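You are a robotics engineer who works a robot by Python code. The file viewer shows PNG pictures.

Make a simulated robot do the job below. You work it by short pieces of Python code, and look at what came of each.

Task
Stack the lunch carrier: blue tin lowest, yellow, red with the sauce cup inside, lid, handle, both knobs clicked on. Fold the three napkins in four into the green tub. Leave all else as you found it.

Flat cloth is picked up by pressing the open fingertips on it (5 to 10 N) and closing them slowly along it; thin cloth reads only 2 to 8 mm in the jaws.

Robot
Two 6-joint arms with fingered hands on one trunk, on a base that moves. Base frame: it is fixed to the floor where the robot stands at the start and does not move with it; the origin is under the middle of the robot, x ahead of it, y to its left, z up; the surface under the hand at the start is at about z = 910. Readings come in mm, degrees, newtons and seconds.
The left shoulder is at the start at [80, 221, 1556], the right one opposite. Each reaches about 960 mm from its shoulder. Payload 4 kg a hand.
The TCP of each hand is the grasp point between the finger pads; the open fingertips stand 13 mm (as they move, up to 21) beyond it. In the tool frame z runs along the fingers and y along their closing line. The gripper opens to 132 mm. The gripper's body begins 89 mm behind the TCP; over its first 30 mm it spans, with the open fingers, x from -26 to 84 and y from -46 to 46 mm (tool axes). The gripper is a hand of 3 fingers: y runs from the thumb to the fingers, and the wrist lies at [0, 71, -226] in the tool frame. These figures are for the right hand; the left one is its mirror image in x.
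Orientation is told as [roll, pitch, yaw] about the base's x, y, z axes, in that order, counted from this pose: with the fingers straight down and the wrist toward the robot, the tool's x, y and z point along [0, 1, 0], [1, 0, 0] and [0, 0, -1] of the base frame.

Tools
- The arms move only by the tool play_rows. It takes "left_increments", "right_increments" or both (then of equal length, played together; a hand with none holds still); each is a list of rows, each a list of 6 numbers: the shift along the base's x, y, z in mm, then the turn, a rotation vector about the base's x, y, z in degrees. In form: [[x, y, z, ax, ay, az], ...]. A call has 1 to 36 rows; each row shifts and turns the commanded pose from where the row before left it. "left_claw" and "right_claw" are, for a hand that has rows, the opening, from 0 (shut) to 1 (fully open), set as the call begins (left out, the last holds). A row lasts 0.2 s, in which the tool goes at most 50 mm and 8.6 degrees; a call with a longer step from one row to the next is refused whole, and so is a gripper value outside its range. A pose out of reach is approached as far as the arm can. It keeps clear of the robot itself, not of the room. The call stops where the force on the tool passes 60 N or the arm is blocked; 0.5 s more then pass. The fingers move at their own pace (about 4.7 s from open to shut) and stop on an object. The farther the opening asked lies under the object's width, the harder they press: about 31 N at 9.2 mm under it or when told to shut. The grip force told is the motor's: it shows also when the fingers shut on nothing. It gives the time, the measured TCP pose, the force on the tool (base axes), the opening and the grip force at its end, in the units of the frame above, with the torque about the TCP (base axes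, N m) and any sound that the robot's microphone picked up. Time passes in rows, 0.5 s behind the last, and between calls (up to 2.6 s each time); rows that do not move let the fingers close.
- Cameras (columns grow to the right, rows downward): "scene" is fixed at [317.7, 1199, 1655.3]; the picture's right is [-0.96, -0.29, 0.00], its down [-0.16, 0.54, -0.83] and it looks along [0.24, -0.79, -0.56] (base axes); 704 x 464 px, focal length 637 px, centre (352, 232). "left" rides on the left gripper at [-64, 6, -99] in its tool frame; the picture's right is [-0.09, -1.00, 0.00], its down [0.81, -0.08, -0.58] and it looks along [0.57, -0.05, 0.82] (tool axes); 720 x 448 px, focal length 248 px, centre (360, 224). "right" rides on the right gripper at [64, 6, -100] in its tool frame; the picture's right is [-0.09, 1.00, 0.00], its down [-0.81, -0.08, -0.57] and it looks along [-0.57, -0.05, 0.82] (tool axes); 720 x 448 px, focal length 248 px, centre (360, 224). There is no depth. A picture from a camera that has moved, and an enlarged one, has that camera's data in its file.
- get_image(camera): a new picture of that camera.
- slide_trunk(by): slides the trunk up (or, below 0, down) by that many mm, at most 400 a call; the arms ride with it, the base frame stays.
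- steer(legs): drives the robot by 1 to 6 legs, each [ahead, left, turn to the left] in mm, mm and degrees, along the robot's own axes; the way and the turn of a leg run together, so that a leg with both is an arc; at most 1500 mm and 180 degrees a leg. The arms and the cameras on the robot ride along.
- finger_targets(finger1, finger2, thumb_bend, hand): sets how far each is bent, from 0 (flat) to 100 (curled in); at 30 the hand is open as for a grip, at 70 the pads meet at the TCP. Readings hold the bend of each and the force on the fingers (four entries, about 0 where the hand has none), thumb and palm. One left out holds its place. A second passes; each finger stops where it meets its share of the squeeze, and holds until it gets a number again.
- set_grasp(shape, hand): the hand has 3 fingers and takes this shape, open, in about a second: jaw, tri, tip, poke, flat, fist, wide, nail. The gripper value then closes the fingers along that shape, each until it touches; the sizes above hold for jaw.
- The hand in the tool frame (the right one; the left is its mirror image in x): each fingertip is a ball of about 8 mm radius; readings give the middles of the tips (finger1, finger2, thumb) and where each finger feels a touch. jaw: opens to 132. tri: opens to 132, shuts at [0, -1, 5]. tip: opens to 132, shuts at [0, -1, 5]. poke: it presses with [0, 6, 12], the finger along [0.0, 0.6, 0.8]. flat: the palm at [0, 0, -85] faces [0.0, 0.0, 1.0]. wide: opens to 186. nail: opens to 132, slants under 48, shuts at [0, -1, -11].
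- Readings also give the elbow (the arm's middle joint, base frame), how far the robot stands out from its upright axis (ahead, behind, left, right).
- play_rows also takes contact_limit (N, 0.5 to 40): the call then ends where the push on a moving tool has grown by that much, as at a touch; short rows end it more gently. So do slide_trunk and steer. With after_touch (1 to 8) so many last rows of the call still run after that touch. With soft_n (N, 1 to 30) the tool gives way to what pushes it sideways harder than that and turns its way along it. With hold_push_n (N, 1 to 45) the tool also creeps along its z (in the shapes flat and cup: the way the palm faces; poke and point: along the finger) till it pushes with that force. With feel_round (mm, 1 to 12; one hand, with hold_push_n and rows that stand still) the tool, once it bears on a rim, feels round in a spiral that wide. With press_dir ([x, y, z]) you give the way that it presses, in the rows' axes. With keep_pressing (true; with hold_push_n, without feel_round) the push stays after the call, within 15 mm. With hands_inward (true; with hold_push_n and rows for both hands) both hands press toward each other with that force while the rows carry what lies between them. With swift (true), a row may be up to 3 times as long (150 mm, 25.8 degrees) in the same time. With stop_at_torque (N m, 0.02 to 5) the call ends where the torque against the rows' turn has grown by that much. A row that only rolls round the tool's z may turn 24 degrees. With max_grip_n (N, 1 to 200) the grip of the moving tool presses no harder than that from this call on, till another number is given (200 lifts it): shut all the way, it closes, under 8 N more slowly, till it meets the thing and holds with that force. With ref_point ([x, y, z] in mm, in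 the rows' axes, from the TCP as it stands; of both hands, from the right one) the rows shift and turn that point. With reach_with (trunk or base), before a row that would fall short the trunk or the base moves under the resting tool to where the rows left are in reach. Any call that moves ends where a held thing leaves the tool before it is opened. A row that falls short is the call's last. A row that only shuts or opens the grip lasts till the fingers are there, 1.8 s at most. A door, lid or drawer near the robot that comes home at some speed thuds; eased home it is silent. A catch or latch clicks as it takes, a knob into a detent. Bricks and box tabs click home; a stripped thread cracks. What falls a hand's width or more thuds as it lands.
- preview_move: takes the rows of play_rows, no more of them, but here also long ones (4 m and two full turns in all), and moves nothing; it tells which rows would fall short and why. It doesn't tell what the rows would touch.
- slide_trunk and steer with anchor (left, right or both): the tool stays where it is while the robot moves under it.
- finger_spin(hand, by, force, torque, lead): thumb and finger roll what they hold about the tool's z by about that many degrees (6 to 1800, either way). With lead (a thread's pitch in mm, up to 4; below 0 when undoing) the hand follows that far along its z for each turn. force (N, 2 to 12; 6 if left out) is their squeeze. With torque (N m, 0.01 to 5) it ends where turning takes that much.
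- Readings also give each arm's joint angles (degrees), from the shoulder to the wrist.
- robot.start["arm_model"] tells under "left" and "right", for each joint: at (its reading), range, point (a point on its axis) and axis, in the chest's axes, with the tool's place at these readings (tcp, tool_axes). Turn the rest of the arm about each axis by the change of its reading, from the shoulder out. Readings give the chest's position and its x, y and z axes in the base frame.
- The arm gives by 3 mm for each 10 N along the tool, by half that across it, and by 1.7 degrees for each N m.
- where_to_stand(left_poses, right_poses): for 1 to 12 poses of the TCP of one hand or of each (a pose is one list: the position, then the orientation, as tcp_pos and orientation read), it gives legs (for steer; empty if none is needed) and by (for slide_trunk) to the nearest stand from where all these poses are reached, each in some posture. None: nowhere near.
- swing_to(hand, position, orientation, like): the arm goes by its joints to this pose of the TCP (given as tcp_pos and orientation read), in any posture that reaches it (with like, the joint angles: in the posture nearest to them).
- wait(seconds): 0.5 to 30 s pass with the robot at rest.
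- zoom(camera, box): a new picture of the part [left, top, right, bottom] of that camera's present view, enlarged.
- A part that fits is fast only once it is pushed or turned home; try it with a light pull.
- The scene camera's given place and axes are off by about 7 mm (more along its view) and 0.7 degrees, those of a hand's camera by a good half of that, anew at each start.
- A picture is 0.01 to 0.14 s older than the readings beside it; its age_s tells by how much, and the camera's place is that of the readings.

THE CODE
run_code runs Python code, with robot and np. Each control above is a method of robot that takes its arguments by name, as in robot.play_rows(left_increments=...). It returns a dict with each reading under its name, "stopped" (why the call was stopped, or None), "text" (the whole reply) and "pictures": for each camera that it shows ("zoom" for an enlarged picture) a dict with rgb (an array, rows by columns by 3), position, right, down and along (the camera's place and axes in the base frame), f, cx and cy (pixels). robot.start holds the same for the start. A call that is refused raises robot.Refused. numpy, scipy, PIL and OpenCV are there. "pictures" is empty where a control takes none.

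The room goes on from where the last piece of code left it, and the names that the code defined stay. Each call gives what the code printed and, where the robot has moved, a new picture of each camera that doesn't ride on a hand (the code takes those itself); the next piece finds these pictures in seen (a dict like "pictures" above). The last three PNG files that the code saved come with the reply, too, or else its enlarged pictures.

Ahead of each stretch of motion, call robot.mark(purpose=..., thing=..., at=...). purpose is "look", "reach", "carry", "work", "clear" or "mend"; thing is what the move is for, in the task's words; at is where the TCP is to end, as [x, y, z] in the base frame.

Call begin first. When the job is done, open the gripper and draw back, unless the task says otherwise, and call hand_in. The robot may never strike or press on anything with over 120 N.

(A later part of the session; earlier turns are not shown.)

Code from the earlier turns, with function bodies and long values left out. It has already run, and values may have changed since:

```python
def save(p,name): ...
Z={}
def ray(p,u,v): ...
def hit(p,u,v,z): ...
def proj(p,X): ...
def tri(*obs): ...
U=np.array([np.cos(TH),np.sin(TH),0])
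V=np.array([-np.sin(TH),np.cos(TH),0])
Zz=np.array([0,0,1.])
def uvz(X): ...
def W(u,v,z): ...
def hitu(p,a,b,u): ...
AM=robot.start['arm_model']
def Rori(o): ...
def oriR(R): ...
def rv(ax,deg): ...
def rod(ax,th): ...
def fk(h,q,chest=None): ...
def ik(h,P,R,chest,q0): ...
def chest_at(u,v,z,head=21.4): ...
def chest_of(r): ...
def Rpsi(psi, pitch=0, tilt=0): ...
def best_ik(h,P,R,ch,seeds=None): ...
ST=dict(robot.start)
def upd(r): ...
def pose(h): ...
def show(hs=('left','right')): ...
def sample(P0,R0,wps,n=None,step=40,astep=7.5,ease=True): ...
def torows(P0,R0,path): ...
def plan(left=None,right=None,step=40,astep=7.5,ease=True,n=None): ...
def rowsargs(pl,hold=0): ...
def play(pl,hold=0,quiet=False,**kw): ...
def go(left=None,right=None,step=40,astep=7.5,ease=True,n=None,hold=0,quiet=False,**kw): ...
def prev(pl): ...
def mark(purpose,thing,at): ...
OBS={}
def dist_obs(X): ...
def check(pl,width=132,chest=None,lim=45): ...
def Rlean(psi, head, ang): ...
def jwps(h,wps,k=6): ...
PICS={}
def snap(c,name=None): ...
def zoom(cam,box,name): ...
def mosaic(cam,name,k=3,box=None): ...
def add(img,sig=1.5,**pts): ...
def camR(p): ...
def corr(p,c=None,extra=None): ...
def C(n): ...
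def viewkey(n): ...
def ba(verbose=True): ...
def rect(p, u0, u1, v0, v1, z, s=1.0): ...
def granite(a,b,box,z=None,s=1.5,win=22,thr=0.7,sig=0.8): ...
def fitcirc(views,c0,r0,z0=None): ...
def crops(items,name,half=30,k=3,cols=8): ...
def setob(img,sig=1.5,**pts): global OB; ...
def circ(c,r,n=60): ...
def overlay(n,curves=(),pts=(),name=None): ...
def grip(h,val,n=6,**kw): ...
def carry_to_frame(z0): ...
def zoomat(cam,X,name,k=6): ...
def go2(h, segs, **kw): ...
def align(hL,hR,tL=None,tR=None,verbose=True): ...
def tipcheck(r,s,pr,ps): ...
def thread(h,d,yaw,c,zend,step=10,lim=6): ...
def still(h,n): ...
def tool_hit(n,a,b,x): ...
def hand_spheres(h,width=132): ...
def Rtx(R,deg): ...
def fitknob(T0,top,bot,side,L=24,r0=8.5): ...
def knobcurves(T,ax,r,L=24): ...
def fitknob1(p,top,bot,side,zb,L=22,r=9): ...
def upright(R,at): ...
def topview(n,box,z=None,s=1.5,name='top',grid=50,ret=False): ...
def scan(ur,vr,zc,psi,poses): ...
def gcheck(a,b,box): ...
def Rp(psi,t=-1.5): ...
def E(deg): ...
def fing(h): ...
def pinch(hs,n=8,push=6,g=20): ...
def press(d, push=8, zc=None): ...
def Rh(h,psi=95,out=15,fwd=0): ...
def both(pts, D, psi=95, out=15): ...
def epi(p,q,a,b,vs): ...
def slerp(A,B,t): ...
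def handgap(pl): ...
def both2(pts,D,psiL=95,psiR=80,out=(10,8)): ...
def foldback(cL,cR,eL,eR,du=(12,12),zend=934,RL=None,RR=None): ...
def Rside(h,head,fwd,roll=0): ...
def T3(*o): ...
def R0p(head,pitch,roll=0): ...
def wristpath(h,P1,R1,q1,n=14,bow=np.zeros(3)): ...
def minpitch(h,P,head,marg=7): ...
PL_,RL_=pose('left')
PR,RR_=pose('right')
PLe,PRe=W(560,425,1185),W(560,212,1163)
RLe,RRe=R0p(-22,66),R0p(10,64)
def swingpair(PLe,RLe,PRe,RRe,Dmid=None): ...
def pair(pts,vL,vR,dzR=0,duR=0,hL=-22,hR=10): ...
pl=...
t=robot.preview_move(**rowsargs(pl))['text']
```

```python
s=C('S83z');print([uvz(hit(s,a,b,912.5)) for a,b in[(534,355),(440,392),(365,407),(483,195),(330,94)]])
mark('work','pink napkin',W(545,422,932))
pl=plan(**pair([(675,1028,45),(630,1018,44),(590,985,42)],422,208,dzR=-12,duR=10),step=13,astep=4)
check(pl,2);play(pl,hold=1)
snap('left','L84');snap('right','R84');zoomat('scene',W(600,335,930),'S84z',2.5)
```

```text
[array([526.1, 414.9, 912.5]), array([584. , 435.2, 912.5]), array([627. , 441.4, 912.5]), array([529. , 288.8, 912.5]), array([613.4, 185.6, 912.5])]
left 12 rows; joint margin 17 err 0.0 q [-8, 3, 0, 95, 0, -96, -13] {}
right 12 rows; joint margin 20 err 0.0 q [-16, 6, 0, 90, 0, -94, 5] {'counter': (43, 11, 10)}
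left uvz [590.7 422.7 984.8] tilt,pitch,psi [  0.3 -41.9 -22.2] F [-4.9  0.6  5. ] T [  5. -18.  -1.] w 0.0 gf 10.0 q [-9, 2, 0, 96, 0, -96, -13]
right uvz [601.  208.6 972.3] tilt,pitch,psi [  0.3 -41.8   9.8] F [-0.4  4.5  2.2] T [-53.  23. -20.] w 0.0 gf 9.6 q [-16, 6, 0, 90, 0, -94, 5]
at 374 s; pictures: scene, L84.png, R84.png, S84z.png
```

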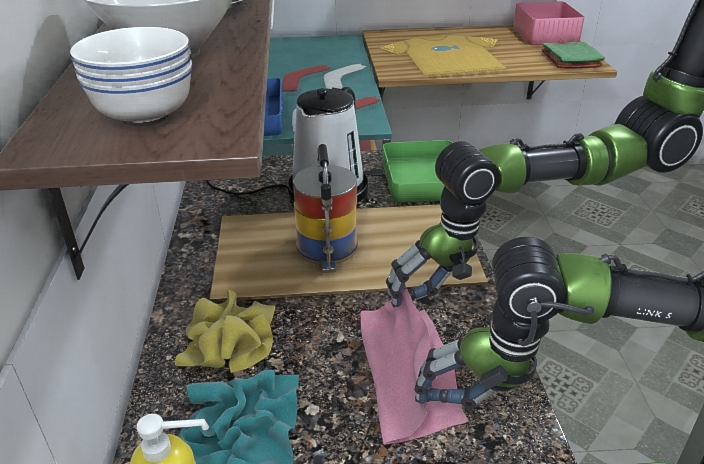

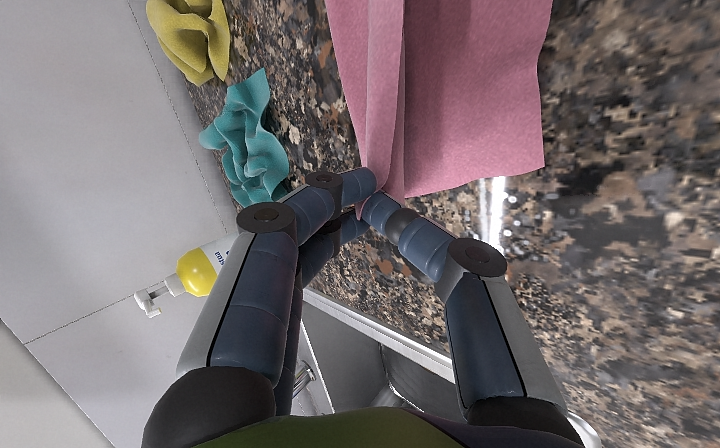

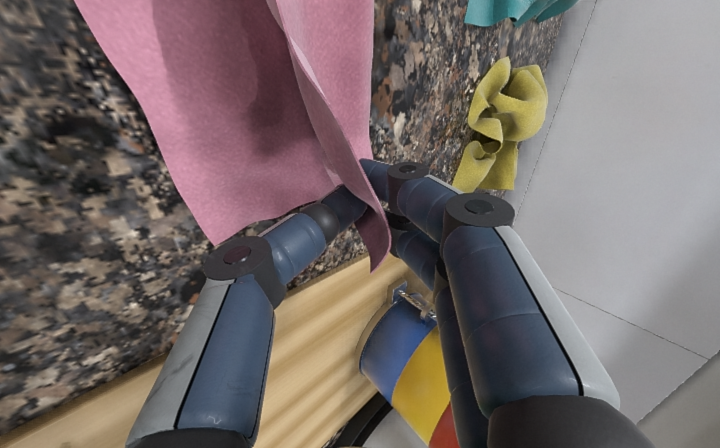

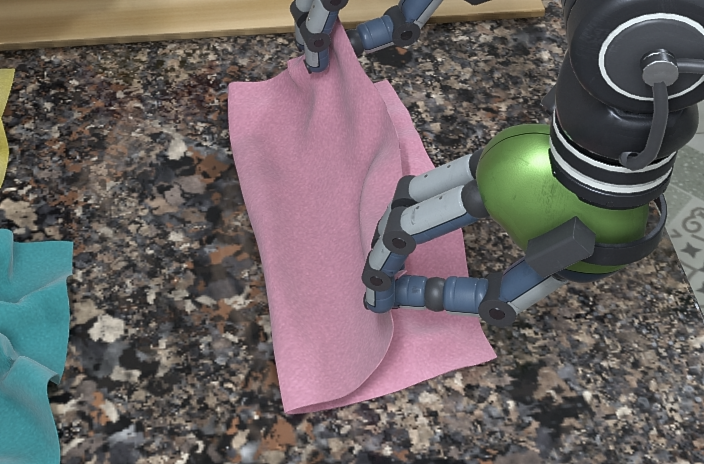

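```python
show(['left','right'])
print(list(PICS.keys())[-12:])
```

```text
left uvz [590.7 422.7 984.8] tilt,pitch,psi [  0.3 -41.9 -22.2] F [-4.9  0.6  5. ] T [  5. -18.  -1.] w 0.0 gf 10.0 q [-9, 2, 0, 96, 0, -96, -13]
right uvz [601.  208.6 972.3] tilt,pitch,psi [  0.3 -41.8   9.8] F [-0.4  4.5  2.2] T [-53.  23. -20.] w 0.0 gf 9.6 q [-16, 6, 0, 90, 0, -94, 5]
['L80z', 'R81z', 'L81z', 'L82', 'R82', 'S82z', 'L83', 'R83', 'S83z', 'L84', 'R84', 'S84z']
at 374 s; pictures: none, as the robot has not moved
```

```python
import inspect
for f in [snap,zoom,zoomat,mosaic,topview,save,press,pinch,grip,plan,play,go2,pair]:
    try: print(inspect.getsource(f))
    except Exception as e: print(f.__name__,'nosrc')
save(PICS['L84'],'a'); save(PICS['R84'],'b'); save(PICS['S84z'],'c')
```

```text
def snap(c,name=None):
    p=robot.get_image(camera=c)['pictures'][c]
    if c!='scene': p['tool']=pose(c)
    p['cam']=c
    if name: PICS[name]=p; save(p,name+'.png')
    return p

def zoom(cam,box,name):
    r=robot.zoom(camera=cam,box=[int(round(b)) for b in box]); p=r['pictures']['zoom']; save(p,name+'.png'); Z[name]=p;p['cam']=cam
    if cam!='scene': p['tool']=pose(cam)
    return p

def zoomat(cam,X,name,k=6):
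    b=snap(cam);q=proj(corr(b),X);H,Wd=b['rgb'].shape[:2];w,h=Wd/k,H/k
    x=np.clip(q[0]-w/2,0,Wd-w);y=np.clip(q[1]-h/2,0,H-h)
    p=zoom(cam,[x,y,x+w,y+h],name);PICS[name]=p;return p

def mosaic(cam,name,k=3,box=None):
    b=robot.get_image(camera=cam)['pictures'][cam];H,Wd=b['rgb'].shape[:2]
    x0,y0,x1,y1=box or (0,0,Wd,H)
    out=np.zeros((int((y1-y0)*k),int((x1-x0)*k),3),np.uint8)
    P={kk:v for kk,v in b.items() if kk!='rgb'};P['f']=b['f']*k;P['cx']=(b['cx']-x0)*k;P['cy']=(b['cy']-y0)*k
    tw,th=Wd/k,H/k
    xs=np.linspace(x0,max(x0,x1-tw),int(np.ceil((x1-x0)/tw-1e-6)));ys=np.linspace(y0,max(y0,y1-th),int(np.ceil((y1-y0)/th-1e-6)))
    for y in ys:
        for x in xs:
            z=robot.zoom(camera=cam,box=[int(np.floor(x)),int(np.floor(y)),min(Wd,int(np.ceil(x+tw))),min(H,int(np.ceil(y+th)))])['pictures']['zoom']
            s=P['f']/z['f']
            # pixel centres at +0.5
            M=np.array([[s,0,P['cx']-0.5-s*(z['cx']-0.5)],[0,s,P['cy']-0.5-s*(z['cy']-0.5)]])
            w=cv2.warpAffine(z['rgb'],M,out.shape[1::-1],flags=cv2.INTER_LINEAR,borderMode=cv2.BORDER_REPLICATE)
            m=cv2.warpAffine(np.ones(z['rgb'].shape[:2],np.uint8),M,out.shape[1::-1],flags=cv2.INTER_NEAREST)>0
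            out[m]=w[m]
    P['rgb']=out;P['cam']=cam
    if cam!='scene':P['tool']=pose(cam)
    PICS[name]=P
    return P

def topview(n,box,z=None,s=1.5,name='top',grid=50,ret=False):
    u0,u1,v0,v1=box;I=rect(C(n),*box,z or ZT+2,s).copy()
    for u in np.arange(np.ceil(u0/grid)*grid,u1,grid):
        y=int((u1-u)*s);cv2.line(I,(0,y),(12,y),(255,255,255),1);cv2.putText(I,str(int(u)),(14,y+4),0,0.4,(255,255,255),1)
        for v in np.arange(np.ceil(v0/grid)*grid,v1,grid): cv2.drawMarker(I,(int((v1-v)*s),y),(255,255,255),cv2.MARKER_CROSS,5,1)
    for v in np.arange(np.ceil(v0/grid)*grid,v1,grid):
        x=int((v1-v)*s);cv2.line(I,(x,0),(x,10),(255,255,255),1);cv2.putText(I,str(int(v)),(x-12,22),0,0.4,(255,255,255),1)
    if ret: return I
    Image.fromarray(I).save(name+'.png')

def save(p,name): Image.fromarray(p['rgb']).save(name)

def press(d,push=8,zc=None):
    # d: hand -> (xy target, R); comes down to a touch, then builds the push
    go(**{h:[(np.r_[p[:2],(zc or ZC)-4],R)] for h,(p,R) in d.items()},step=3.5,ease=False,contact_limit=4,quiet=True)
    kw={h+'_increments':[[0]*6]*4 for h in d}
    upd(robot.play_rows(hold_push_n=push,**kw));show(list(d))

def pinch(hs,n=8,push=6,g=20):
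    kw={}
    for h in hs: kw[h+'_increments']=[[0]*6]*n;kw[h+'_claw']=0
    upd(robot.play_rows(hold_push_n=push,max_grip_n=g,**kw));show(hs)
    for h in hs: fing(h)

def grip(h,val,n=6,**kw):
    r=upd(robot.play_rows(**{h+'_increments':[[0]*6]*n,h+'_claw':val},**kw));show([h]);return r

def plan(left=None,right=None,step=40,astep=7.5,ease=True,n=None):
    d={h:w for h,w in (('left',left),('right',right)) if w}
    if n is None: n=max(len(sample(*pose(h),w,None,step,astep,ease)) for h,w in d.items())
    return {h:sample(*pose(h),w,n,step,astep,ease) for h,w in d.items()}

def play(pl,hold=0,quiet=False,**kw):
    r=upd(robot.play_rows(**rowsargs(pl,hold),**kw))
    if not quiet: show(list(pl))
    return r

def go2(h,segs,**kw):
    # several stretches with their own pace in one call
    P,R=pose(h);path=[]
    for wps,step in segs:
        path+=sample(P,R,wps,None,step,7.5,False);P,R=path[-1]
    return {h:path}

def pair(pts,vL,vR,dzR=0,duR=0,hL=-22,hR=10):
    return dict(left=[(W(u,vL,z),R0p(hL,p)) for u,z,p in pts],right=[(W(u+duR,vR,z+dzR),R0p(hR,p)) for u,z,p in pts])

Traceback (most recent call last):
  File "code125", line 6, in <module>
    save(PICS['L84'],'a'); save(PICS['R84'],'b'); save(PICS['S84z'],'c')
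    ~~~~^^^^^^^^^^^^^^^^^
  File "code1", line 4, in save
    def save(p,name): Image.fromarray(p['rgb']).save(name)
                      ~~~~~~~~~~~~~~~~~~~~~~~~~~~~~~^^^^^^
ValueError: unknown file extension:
at 374 s; pictures: none, as the robot has not moved
```

```python
save(PICS['L84'],'a.png'); save(PICS['R84'],'b.png'); save(PICS['S84z'],'c.png')
for n in ['L84','R84','S84z']: print(n,PICS[n]['rgb'].shape,PICS[n]['f'])
```

```text
L84 (448, 720, 3) 248.3
R84 (448, 720, 3) 248.3
S84z (464, 704, 3) 1590.1
at 374 s; pictures: a.png, b.png, c.png
```

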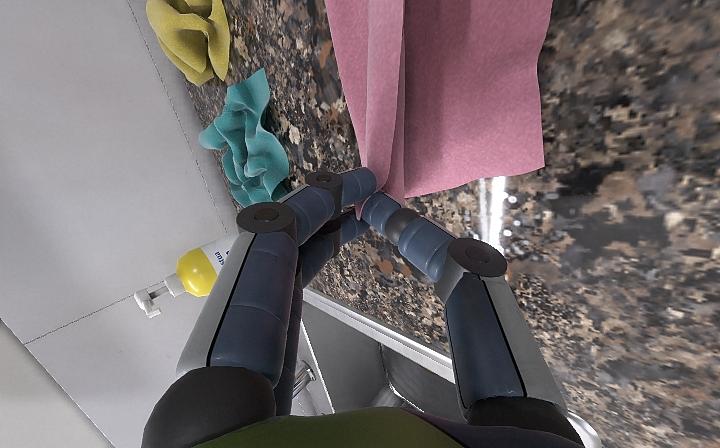

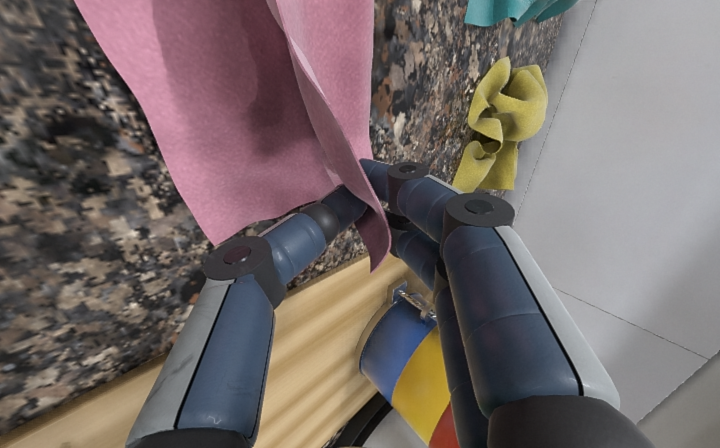

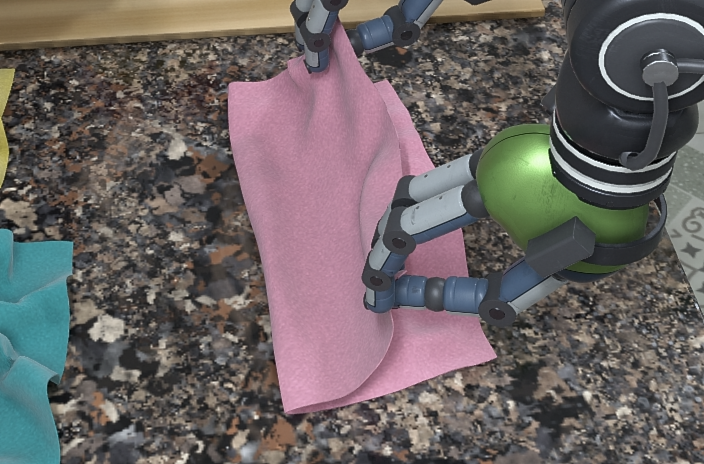

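```python
def hz(n,x,y,z=912.5): return np.round(uvz(hit(C(n),x,y,z)),1)
print('BL',hz('L84',543,167),hz('S84z',497,357)); print(T3(('L84',543,167),('S84z',497,357)))
print('BR',hz('R84',214,245),hz('S84z',386,80)); print(T3(('R84',214,245),('S84z',386,80)))
print('fold L',hz('S84z',285,413,914),'fold R',hz('S84z',229,83,914))
print('front edge',[hz('L84',*p) for p in [(539,75),(551,5)]],[hz('R84',*p) for p in [(140,120),(77,3)]],[hz('S84z',*p) for p in [(466,280),(434,160)]])
print('top corner R',T3(('R84',373,271),('S84z',290,62)))
topview('S84z',(480,760,130,480),z=913,s=2,name='top')
```

```text
BL [530.8 422.  912.5] [529.  416.  912.5]
Traceback (most recent call last):
  File "code127", line 3, in <module>
    print('BL',hz('L84',543,167),hz('S84z',497,357)); print(T3(('L84',543,167),('S84z',497,357)))
                                                            ~~^^^^^^^^^^^^^^^^^^^^^^^^^^^^^^^^^^
  File "code105", line 4, in T3
    x,e=tri(*o);print(uvz(x),e,'dist to holder',np.linalg.norm(x-pose('right')[0]).round(),np.linalg.norm(x-pose('left')[0]).round());return x
        ~~~^^^^
  File "code4", line 17, in tri
    o,d=ray(p,u,v);M=np.eye(3)-np.outer(d,d);A+=M;b+=M@o;rs.append((o,M))
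        ~~~^^^^^^^
  File "code4", line 6, in ray
    d=np.array(p['along'])+np.array(p['right'])*(u-p['cx'])/p['f']+np.array(p['down'])*(v-p['cy'])/p['f']
               ~^^^^^^^^^
TypeError: string indices must be integers, not 'str'
at 374 s; pictures: none, as the robot has not moved
```

```python
def TT(*o):
    x,e=tri(*[(C(n) if isinstance(n,str) else n,a,b) for n,a,b in o]);print(np.round(uvz(x),1),e);return x
TT(('L84',543,167),('S84z',497,357))
print('BR',hz('R84',214,245),hz('S84z',386,80)); TT(('R84',214,245),('S84z',386,80))
print('fold L',hz('S84z',285,413,914),'fold R',hz('S84z',229,83,914))
print('front edge',[hz('L84',*p) for p in [(539,75),(551,5)]],[hz('R84',*p) for p in [(140,120),(77,3)]],[hz('S84z',*p) for p in [(466,280),(434,160)]])
print('top corner R');TT(('R84',373,271),('S84z',290,62))
topview('S84z',(480,760,130,480),z=913,s=2,name='top')
```

```text
[530.3 420.6 918.1] [0.3 0.3]
BR [550.3 178.4 912.5] [550.8 177.  912.5]
[550.6 178.4 913.3] [0.5 0.5]
fold L [653.8 444.1 914. ] fold R [659.3 171.7 914. ]
front edge [array([534.3, 378.7, 912.5]), array([531.2, 353.2, 912.5])] [array([538.1, 242.5, 912.5]), array([533.1, 277.3, 912.5])] [array([534.3, 358.5, 912.5]), array([533.3, 257. , 912.5])]
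top corner R
[618.7 172.8 955.2] [18.5 18.5]
at 374 s; pictures: top.png
```

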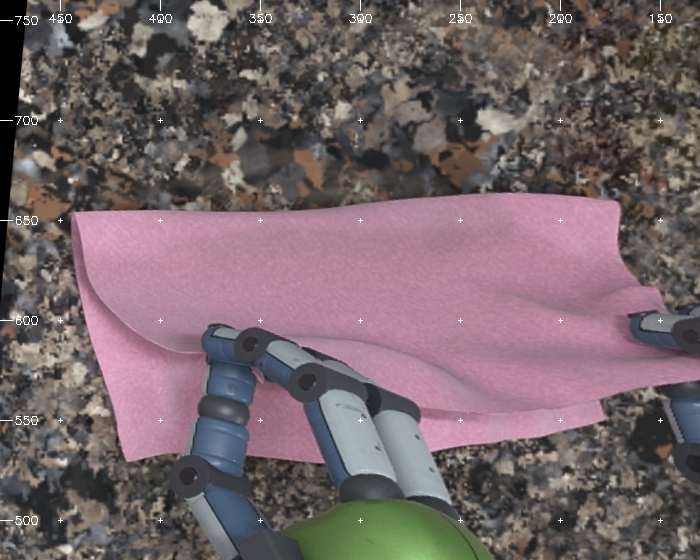

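```python
mark('work','pink napkin',W(548,410,935))
pl=plan(left=[(W(566,416,962),R0p(-20,41)),(W(548,410,935),R0p(-18,40))],right=[(W(591,203,955),R0p(12,41)),(W(587,199,935),R0p(14,40))],step=12)
print(len(pl['left']));check(pl,0)
r=play(pl,hold=1)
snap('left','L85');snap('right','R85');zoomat('scene',W(590,300,925),'S85z',2.5)
```

```text
7
left 7 rows; joint margin 19 err 0.0 q [-13, -2, 0, 93, 0, -91, -5] {'counter': (6, 6, 10)}
right 7 rows; joint margin 22 err 0.0 q [-14, 5, 0, 85, 0, -90, -1] {'counter': (6, 6, 10)}
left uvz [548.  409.5 935.4] tilt,pitch,psi [ -0.3 -40.  -17.9] F [-4.7  1.2  4.4] T [ -7. -23.  -8.] w 0.0 gf 10.2 q [-13, -2, 0, 94, 0, -91, -5]
right uvz [586.8 198.7 935.5] tilt,pitch,psi [ -0.4 -39.9  13.9] F [-1.   4.5  3.2] T [-55.  22. -17.] w 0.0 gf 9.9 q [-14, 4, 0, 86, 0, -90, 0]
at 376 s; pictures: scene, L85.png, R85.png, S85z.png
```

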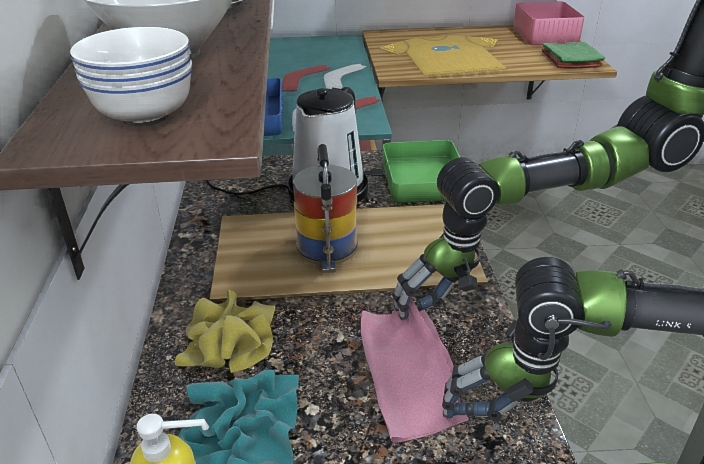

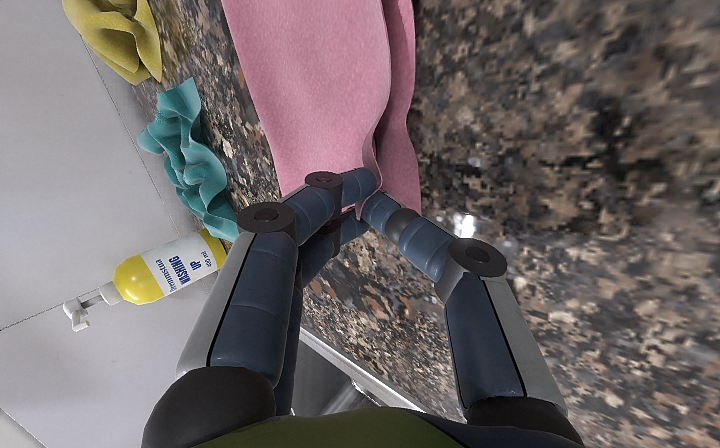

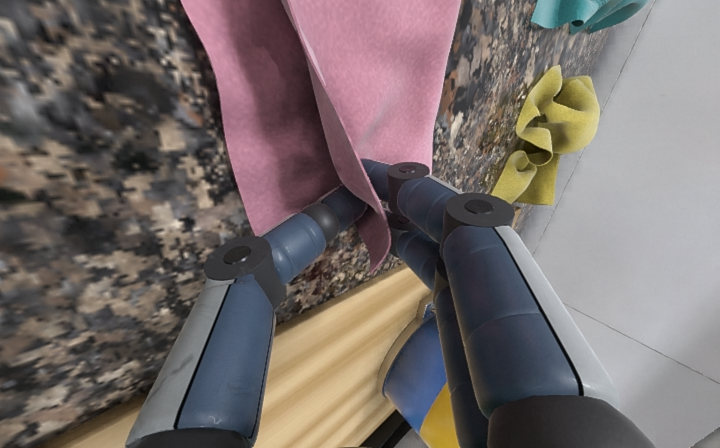

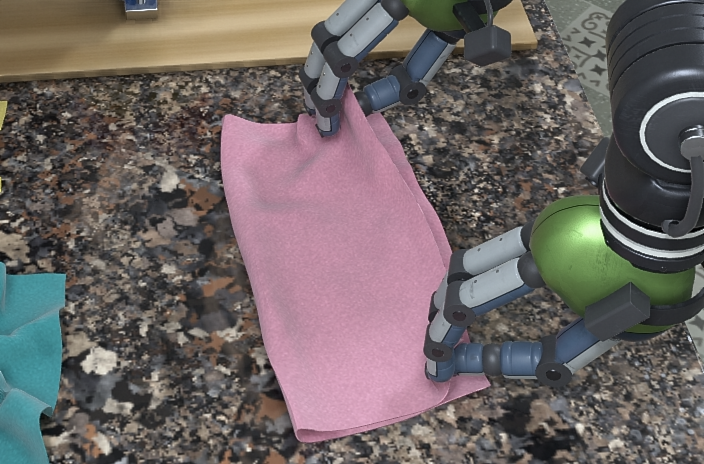

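```python
print('BL',hz('S85z',489,386,917),hz('L85',420,208,917))
print('BR',hz('S85z',381,113),hz('R85',247,237))
print('fold L',hz('S85z',298,440,914),'fold R',hz('S85z',225,115,920))
TT(('S85z',225,115),('R85',433,172))
zoomat('left',pose('left')[0],'L85z',3);zoomat('right',pose('right')[0],'R85z',2.5)
topview('S85z',(480,760,130,480),z=915,s=2,name='top')
```

```text
BL [530.  417.2 917. ] [529.2 413.3 917. ]
BR [549.1 177.7 912.5] [544.5 184.2 912.5]
fold L [642.1 441.5 914. ] fold R [657.4 178.1 920. ]
[657.4 201.3 932.1] [6.7 6.7]
at 376 s; pictures: L85z.png, R85z.png, top.png
```

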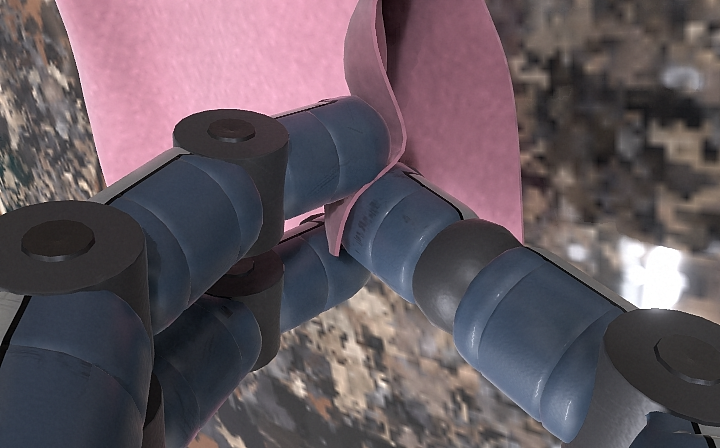

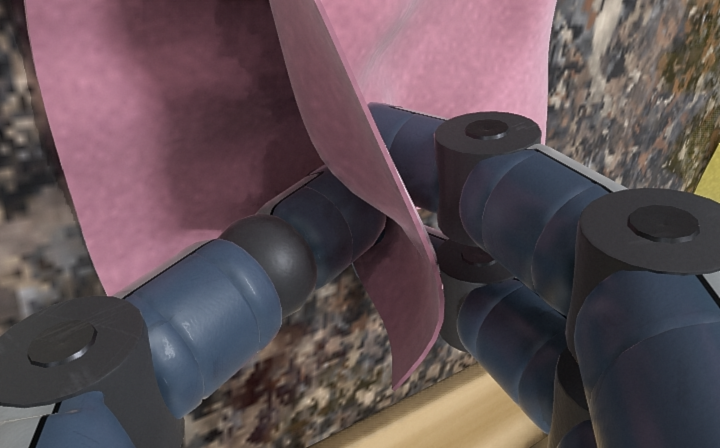

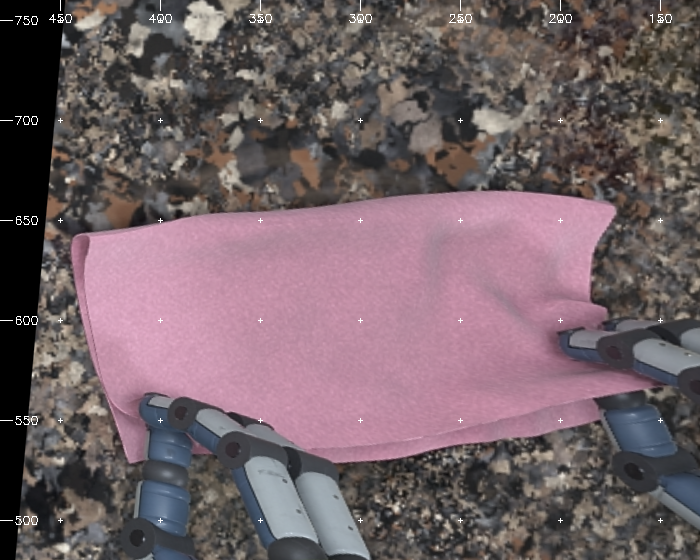

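```python
mark('clear','pink napkin',W(490,420,985))
PL,RL=pose('left');PR,RR=pose('right')
def rel(P,R,seq): return [(P+U*a+V*b+Zz*c,R) for a,b,c in seq]
seq=[(0,0,1.5),(0,0,3),(-1,0,4.5),(-3,0,6),(-8,0,7),(-16,0,8),(-26,0,9),(-38,0,11),(-50,0,16),(-60,0,28),(-66,0,45)]
pl={'left':rel(PL,RL,seq),'right':rel(PR,RR,seq)}
check(pl,22)
r=play(pl,hold=0,left_claw=0.17,right_claw=0.17)
snap('left','L86');snap('right','R86');zoomat('scene',W(590,300,925),'S86z',2.5)
```

```text
left 11 rows; joint margin 17 err 0.0 q [-15, -12, 0, 110, 0, -98, -2] {'counter': (1, 0, 10)}
right 11 rows; joint margin 16 err 0.0 q [-17, -5, 0, 104, 0, -99, 3] {'counter': (1, 0, 10)}
left uvz [481.9 409.7 980. ] tilt,pitch,psi [ -0.3 -39.9 -17.8] F [-4.6  1.7  4.2] T [-16. -25. -13.] w 24.0 gf 0.1 q [-16, -12, 0, 110, 0, -98, -2]
right uvz [521.  198.8 980.6] tilt,pitch,psi [ -0.4 -39.9  13.9] F [-0.9  4.6  2.4] T [-57.  17. -20.] w 24.5 gf 0.1 q [-17, -6, 0, 104, 0, -99, 3]
at 379 s; pictures: scene, L86.png, R86.png, S86z.png
```

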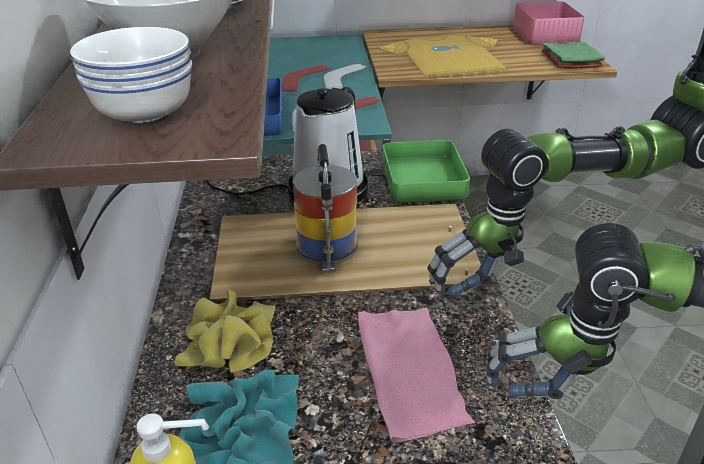

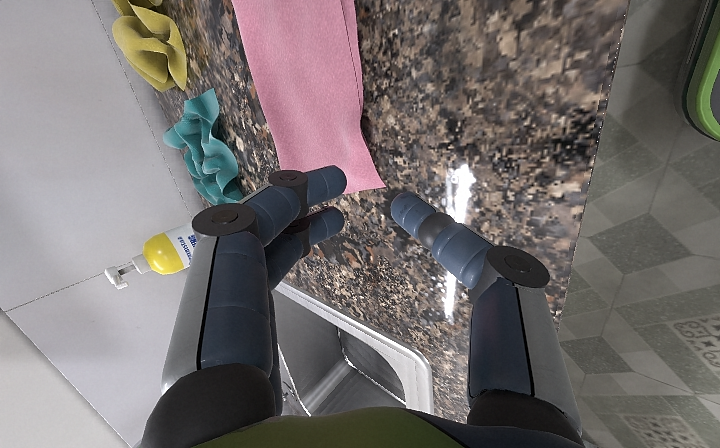

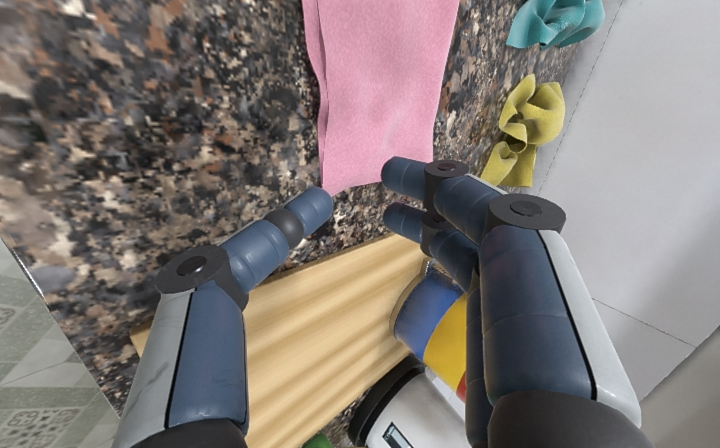

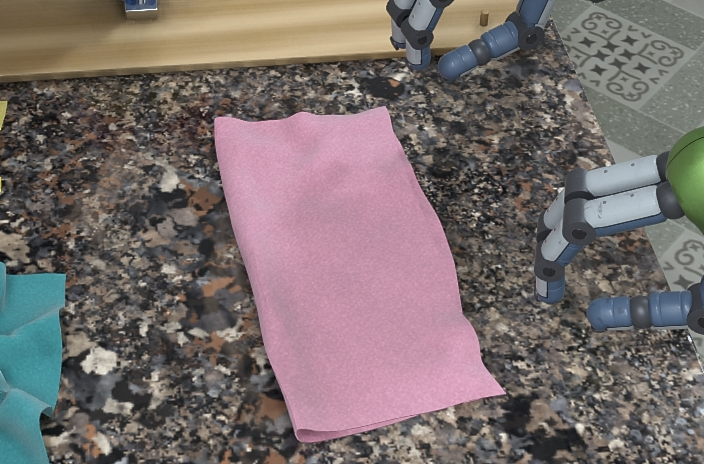

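```python
cs=[hz('S86z',506,395,915),hz('S86z',385,107,915),hz('S86z',216,118,920),hz('S86z',298,440,914)]
print(cs,np.mean(cs,0))
zoomat('scene',W(478,-266,940),'Stub',6)
topview('S86z',(480,760,130,480),z=915,s=2,name='top')
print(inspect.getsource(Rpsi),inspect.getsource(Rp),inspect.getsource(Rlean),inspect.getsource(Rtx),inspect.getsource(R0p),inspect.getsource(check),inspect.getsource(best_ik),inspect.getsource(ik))
print(OBS)
```

```text
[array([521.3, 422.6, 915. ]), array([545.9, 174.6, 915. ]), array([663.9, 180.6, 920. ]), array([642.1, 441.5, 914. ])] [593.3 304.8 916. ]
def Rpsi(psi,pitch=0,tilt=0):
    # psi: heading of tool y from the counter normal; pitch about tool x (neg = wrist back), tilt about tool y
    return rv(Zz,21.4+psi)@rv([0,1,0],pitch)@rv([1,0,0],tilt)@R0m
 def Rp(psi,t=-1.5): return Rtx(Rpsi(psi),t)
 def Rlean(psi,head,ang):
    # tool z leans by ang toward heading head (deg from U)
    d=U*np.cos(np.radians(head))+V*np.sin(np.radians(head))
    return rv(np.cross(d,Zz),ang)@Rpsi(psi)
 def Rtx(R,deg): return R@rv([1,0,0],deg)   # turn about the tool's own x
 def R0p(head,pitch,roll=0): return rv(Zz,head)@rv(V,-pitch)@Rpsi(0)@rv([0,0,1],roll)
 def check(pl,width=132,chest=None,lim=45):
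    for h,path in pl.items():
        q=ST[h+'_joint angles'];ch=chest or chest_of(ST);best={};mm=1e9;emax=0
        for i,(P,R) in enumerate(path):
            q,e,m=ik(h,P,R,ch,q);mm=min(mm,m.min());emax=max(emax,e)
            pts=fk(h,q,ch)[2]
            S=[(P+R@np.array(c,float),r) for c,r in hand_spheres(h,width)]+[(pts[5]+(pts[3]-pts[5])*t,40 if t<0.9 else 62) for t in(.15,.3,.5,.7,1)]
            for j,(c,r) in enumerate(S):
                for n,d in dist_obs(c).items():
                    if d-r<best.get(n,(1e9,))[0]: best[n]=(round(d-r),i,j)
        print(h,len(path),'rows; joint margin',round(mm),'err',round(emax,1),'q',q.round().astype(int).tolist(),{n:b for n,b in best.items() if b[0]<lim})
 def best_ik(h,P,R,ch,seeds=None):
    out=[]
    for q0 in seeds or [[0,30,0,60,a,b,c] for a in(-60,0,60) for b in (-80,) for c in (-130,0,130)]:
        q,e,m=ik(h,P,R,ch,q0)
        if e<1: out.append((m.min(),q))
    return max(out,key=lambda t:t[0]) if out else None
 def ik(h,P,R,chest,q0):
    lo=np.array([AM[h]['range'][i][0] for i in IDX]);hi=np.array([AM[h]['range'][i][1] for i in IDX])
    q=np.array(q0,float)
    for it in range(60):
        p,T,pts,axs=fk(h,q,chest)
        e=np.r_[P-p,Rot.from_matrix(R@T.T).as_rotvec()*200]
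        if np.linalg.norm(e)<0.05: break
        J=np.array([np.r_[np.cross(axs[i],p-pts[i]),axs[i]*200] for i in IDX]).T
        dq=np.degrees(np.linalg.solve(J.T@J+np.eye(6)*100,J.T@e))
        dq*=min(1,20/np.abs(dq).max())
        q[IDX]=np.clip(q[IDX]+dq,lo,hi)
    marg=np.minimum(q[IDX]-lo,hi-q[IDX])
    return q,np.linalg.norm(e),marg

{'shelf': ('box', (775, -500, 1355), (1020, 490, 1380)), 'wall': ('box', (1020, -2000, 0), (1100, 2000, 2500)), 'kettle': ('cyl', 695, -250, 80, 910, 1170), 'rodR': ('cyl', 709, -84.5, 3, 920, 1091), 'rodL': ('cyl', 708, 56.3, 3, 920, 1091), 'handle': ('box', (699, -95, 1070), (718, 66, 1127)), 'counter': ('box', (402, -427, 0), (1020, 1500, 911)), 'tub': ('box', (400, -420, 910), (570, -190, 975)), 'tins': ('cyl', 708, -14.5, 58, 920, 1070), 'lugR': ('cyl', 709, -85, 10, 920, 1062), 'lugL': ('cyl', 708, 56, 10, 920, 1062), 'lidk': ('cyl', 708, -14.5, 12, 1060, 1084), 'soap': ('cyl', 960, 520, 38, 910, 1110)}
at 379 s; pictures: Stub.png, top.png
```

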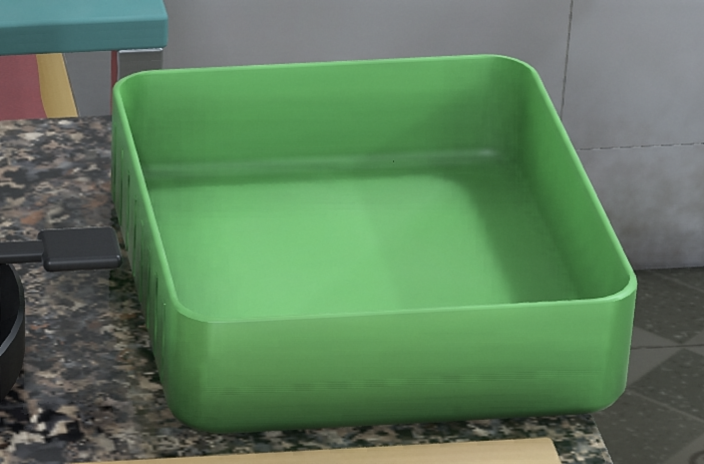

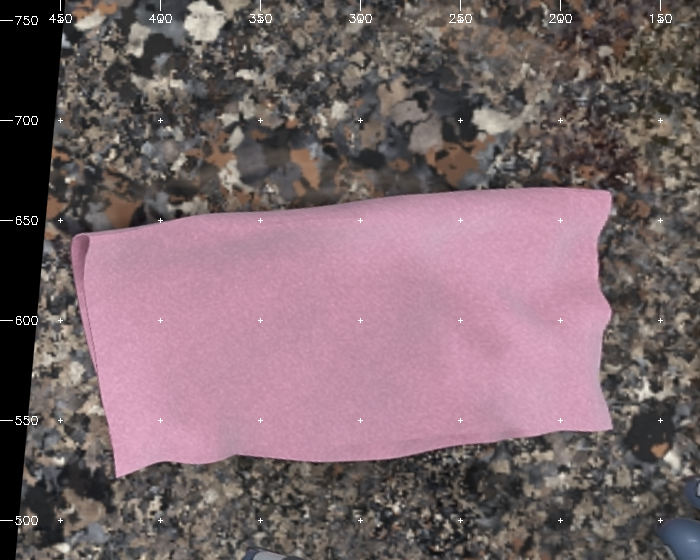

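```python
print([hz('Stub',*p,960) for p in [(113,85),(135,70),(500,55),(535,70),(637,280),(615,300),(210,323),(175,310)]])
print('floor far',[hz('Stub',*p,913) for p in [(170,165),(490,153)]],'outer bottom',[hz('Stub',*p,911) for p in [(210,433),(595,411)]])
print({k:v for k,v in ST.items() if 'stand' in k or 'ahead' in k or 'base' in k or 'chest' in k})
zoom('scene',[160,280,330,464],'Sn');PICS['Sn']=Z['Sn']
zoomat('left',W(850,390,930),'Ln',3)
zoomat('right',W(870,280,930),'Rn',2.2)
```

```text
[array([ 558.2, -358.8,  960. ]), array([ 547.9, -370.9,  960. ]), array([ 401.5, -369.1,  960. ]), array([ 390.5, -354.6,  960. ]), array([ 389.3, -186.1,  960. ]), array([ 400.5, -172.7,  960. ]), array([ 546.4, -171. ,  960. ]), array([ 557.5, -181.3,  960. ])]
floor far [array([ 531.8, -377.9,  913. ]), array([ 400.9, -375. ,  913. ])] outer bottom [array([ 544.2, -175.9,  911. ]), array([ 402.3, -177.1,  911. ])]
{'stands out': [540.0, 290.0, 310.0, 310.0], 'chest position': [-88.4, 291.2, 1561.5], 'chest axes': [[0.9351, 0.3544, -0.0014], [-0.3544, 0.9351, -0.0001], [0.0013, 0.0005, 1.0]]}
at 379 s; pictures: Sn.png, Ln.png, Rn.png
```

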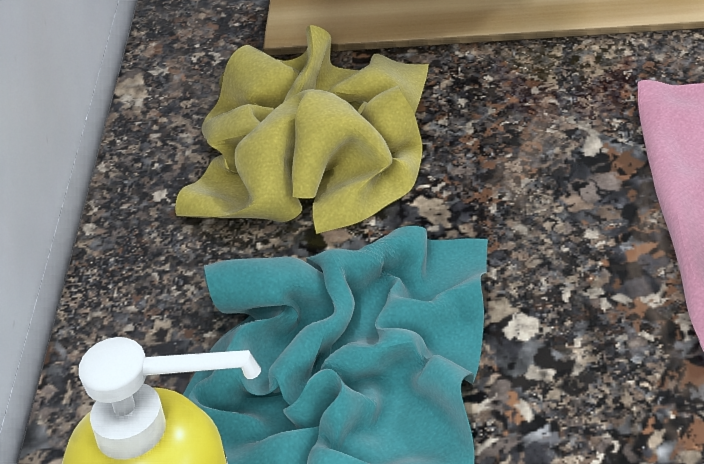

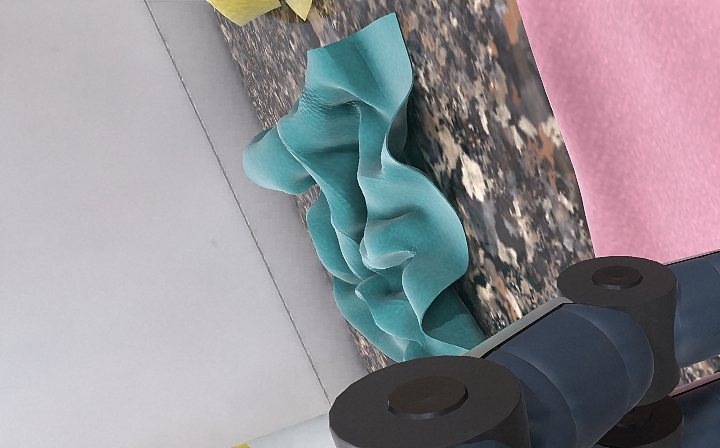

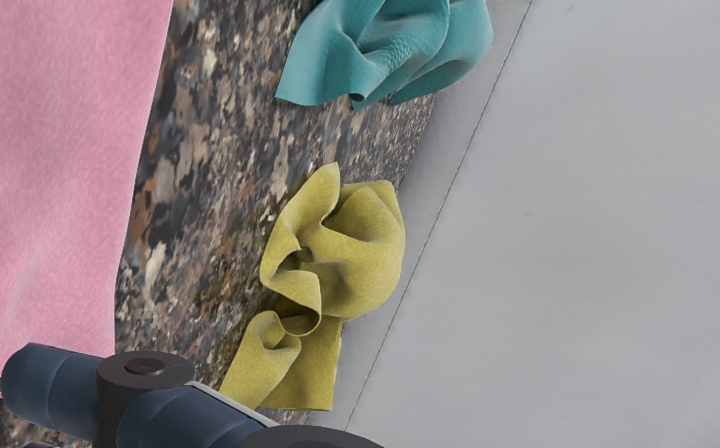

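```python
OBS['tub']=('box',(389,-371,910),(558,-171,961))
def chain(h,wps,ch=None,q0=None,sub=6):
    ch=ch or chest_of(ST);q=np.array(q0 if q0 is not None else ST[h+'_joint angles'],float);P0,R0=pose(h)
    for P,R in wps:
        mm=1e9;ee=0
        for t in np.linspace(0,1,sub+1)[1:]:
            q,e,m=ik(h,P0+(P-P0)*t,slerp(R0,R,t),ch,q);mm=min(mm,m.min());ee=max(ee,e)
        print(np.round(uvz(P)),'marg',round(mm),'err',round(ee,1),q.round().astype(int).tolist());P0,R0=P,R
    return q
for s in (1,-1):
    psi=95.5 if s>0 else -84.5
    print('psi',psi)
    chain('right',[(W(560,250,990),Rpsi(psi/2,-20)),(W(596,307,950),Rp(psi,-2)),(W(596,307,924),Rp(psi,-2)),(W(596,307,1080),Rp(psi,-2)),(W(480,40,1080),Rp(90*s,0)),(W(474,-170,1055),Rlean(90*s,90,10)),(W(474,-260,1010),Rlean(90*s,90,25)),(W(474,-310,965),Rlean(90*s,90,30))])
print(AM['right']['range'])
```

```text
psi 95.5
[560. 250. 990.] marg 0 err 6.1 [-20, 16, 0, 83, -10, -115, -31]
[596. 307. 950.] marg 1 err 0.0 [-31, 34, 0, 47, -34, -97, -64]
[596. 307. 924.] marg 19 err 0.0 [-31, 36, 0, 38, -34, -92, -61]
[ 596.  307. 1080.] marg 0 err 5.4 [-31, 32, 0, 72, -38, -115, -79]
[ 480.   40. 1080.] marg 0 err 18.0 [-5, 3, 0, 113, -44, -112, -104]
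[ 474. -170. 1055.] marg 6 err 0.0 [30, 10, 0, 101, -26, -95, -126]
[ 474. -260. 1010.] marg 21 err 0.0 [44, 24, 0, 74, -11, -87, -135]
[ 474. -310.  965.] marg 29 err 0.0 [49, 35, 0, 48, -7, -75, -138]
psi -84.5
[560. 250. 990.] marg 7 err 0.0 [-22, 17, 0, 82, 19, -107, 68]
[596. 307. 950.] marg 12 err 0.0 [-19, 25, 0, 61, 38, -79, 98]
[596. 307. 924.] marg 36 err 0.0 [-19, 26, 0, 55, 38, -75, 94]
[ 596.  307. 1080.] marg 18 err 0.0 [-19, 25, 0, 83, 37, -97, 111]
[ 480.   40. 1080.] marg 0 err 24.0 [16, 6, 0, 110, 45, -115, 96]
[ 474. -170. 1055.] marg 0 err 87.5 [44, 23, 0, 80, 47, -115, 69]
[ 474. -260. 1010.] marg 0 err 86.8 [52, 58, 0, 2, 37, -114, 35]
[ 474. -310.  965.] marg 0 err 58.4 [56, 57, 0, 2, 34, -108, 30]
[[-107.0, 107.0], [-66.0, 124.0], [0.0, 0.0], [2.0, 147.0], [-164.0, 164.0], [-115.0, 115.0], [-172.0, 172.0]]
at 379 s; pictures: none, as the robot has not moved
```

```python
def RL2(psi,fwd=0,back=0,t=0):
    # fingers lean by fwd toward +U and by back toward +V
    return rv(V,-fwd)@rv(U,back)@Rp(psi,t)
print(np.round([RL2(90,10,20)[:,2]@a for a in (U,V,Zz)],2))
for dz in (0,25):
  ch=chest_of(ST);print(type(ch),ch)
  ch2=(ch[0]+Zz*dz,ch[1]) if isinstance(ch,tuple) else ch
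  chain('right',[(W(560,235,990),RL2(45,30)),(W(590,290,975),RL2(85,10)),(W(596,307,950),Rp(95.5,-2)),(W(596,307,924),Rp(95.5,-2)),(W(596,307,1052),RL2(95,4)),(W(570,150,1055),RL2(92,10)),(W(530,0,1055),RL2(90,10)),(W(480,-130,1055),RL2(90,5,5)),(W(474,-200,1050),RL2(90,0,10)),(W(474,-270,1010),RL2(90,0,25)),(W(474,-320,965),RL2(90,0,30))],ch=ch2)
```

```text
[ 0.2  0.3 -0.9]
<class 'tuple'> (array([ -88.4,  291.2, 1561.5]), array([[ 0.9, -0.4,  0. ],
       [ 0.4,  0.9,  0. ],
       [-0. , -0. ,  1. ]]))
[560. 235. 990.] marg 5 err 0.0 [-28, 9, 0, 89, -25, -110, -17]
[590. 290. 975.] marg 5 err 0.0 [-32, 26, 0, 64, -37, -105, -55]
[596. 307. 950.] marg 11 err 0.0 [-31, 34, 0, 47, -34, -97, -64]
[596. 307. 924.] marg 19 err 0.0 [-31, 36, 0, 38, -34, -92, -61]
[ 596.  307. 1052.] marg 3 err 0.0 [-33, 30, 0, 70, -40, -112, -73]
[ 570.  150. 1055.] marg 3 err 0.0 [-19, 12, 0, 96, -43, -107, -84]
[ 530.    0. 1055.] marg 9 err 0.0 [1, 4, 0, 107, -40, -98, -98]
[ 480. -130. 1055.] marg 19 err 0.0 [23, 4, 0, 108, -30, -92, -119]
[ 474. -200. 1050.] marg 23 err 0.0 [33, 12, 0, 97, -25, -92, -128]
[ 474. -270. 1010.] marg 24 err 0.0 [45, 25, 0, 72, -11, -87, -136]
[ 474. -320.  965.] marg 30 err 0.0 [50, 37, 0, 44, -7, -74, -139]
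<class 'tuple'> (array([ -88.4,  291.2, 1561.5]), array([[ 0.9, -0.4,  0. ],
       [ 0.4,  0.9,  0. ],
       [-0. , -0. ,  1. ]]))
[560. 235. 990.] marg 9 err 0.0 [-28, 9, 0, 85, -25, -106, -15]
[590. 290. 975.] marg 8 err 0.0 [-32, 26, 0, 58, -37, -101, -52]
[596. 307. 950.] marg 15 err 0.0 [-31, 36, 0, 38, -34, -92, -61]
[596. 307. 924.] marg 20 err 0.0 [-31, 42, 0, 22, -34, -84, -55]
[ 596.  307. 1052.] marg 6 err 0.0 [-33, 29, 0, 66, -39, -109, -70]
[ 570.  150. 1055.] marg 6 err 0.0 [-19, 12, 0, 93, -43, -104, -81]
[ 530.    0. 1055.] marg 12 err 0.0 [1, 3, 0, 104, -40, -94, -96]
[ 480. -130. 1055.] marg 22 err 0.0 [23, 3, 0, 105, -30, -88, -117]
[ 474. -200. 1050.] marg 27 err 0.0 [33, 12, 0, 94, -25, -88, -127]
[ 474. -270. 1010.] marg 27 err 0.0 [45, 25, 0, 68, -11, -83, -135]
[ 474. -320.  965.] marg 33 err 0.0 [50, 40, 0, 35, -7, -67, -138]
at 379 s; pictures: none, as the robot has not moved
```

```python
mark('reach','pink napkin',W(596,307,940))
pl=plan(right=[(W(562,235,988),RL2(45,32)),(W(590,290,970),RL2(84,12,4)),(W(596,307,940),Rp(95.5,-2))],
        left=[(W(540,500,995),R0p(-14,41)),(W(650,540,990),R0p(-12,42))],step=30)
check(pl,60);print(handgap(pl));print(prev(pl))
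```

```text
left 14 rows; joint margin 15 err 0.0 q [5, 11, 0, 86, 1, -95, -17] {'counter': (34, 0, 10)}
right 14 rows; joint margin 7 err 0.0 q [-31, 35, 0, 44, -34, -95, -63] {'counter': (14, 13, 10)}
84
every row is in reach
left fingertips at the last pose, as now bent (base frame): [[428.0, 731.0, 1000.0], [423.0, 755.0, 999.0], [395.0, 738.0, 973.0]]
right fingertips at the last pose, as now bent (base frame): [[423.0, 516.0, 936.0], [445.0, 526.0, 936.0], [452.0, 485.0, 935.0]]
None
at 379 s; pictures: scene
```

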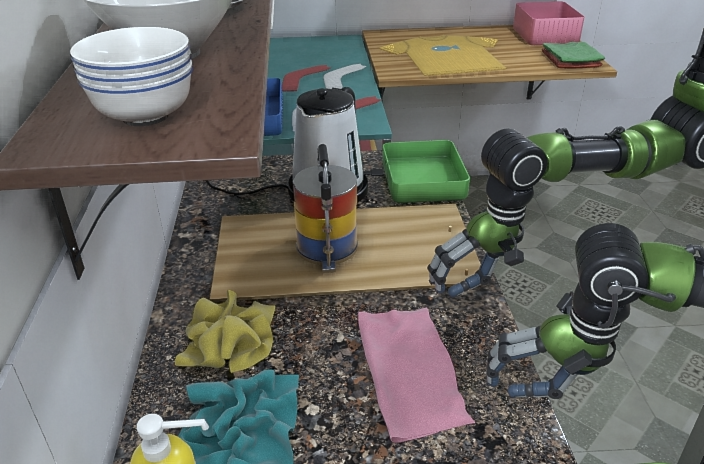

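```python
r=play(pl,right_claw=0.42,left_claw=0.25,max_grip_n=10)
press({'right':(W(596,307,0),Rp(95.5,-2))},push=8)
fing('right')
pinch(['right'],n=13,push=8,g=10)
snap('right','R87');snap('left','L87');zoomat('scene',W(590,300,925),'S87z',2.5)
```

```text
left uvz [649.2 541.1 989.6] tilt,pitch,psi [  0.2 -42.  -12.2] F [-4.2  1.3  4.3] T [-14. -14. -16.] w 33.8 gf 0.0 q [5, 10, 0, 88, 0, -95, -17]
right uvz [595.7 307.3 939.5] tilt,pitch,psi [ 0.3 -2.  95.3] F [0.5 9.4 4.6] T [-123.   18.   30.] w 55.0 gf 0.2 q [-31, 33, 0, 46, -34, -96, -64]
right uvz [596.5 308.1 925.4] tilt,pitch,psi [ 0.3 -1.5 95.7] F [-0.7 -0.2  8.4] T [-25.   8.  -3.] w 55.5 gf 0.1 q [-31, 35, 0, 40, -34, -93, -62]
right ff [0.0, 0.1, 0.0, 0.1, 0.1, 0.0] tips [[12.0, 35.1, 4.9], [-12.2, 34.7, 5.4], [-0.1, -36.6, 3.3]] touch [[15.7, 31.3, 14.5], None, None]
right uvz [597.4 308.  925.6] tilt,pitch,psi [ 0.  -2.1 95.8] F [-0.1  0.2  7.6] T [5. 4. 2.] w 0.0 gf 10.3 q [-31, 35, 0, 41, -34, -93, -62]
right ff [0.1, 0.0, 0.0, 0.0, 0.1, 0.0] tips [[12.4, 4.3, 6.5], [-12.1, 4.0, 5.8], [0.1, -10.4, 4.3]] touch [[15.7, 31.3, 14.5], None, None]
at 391 s; pictures: scene, R87.png, L87.png, S87z.png
```

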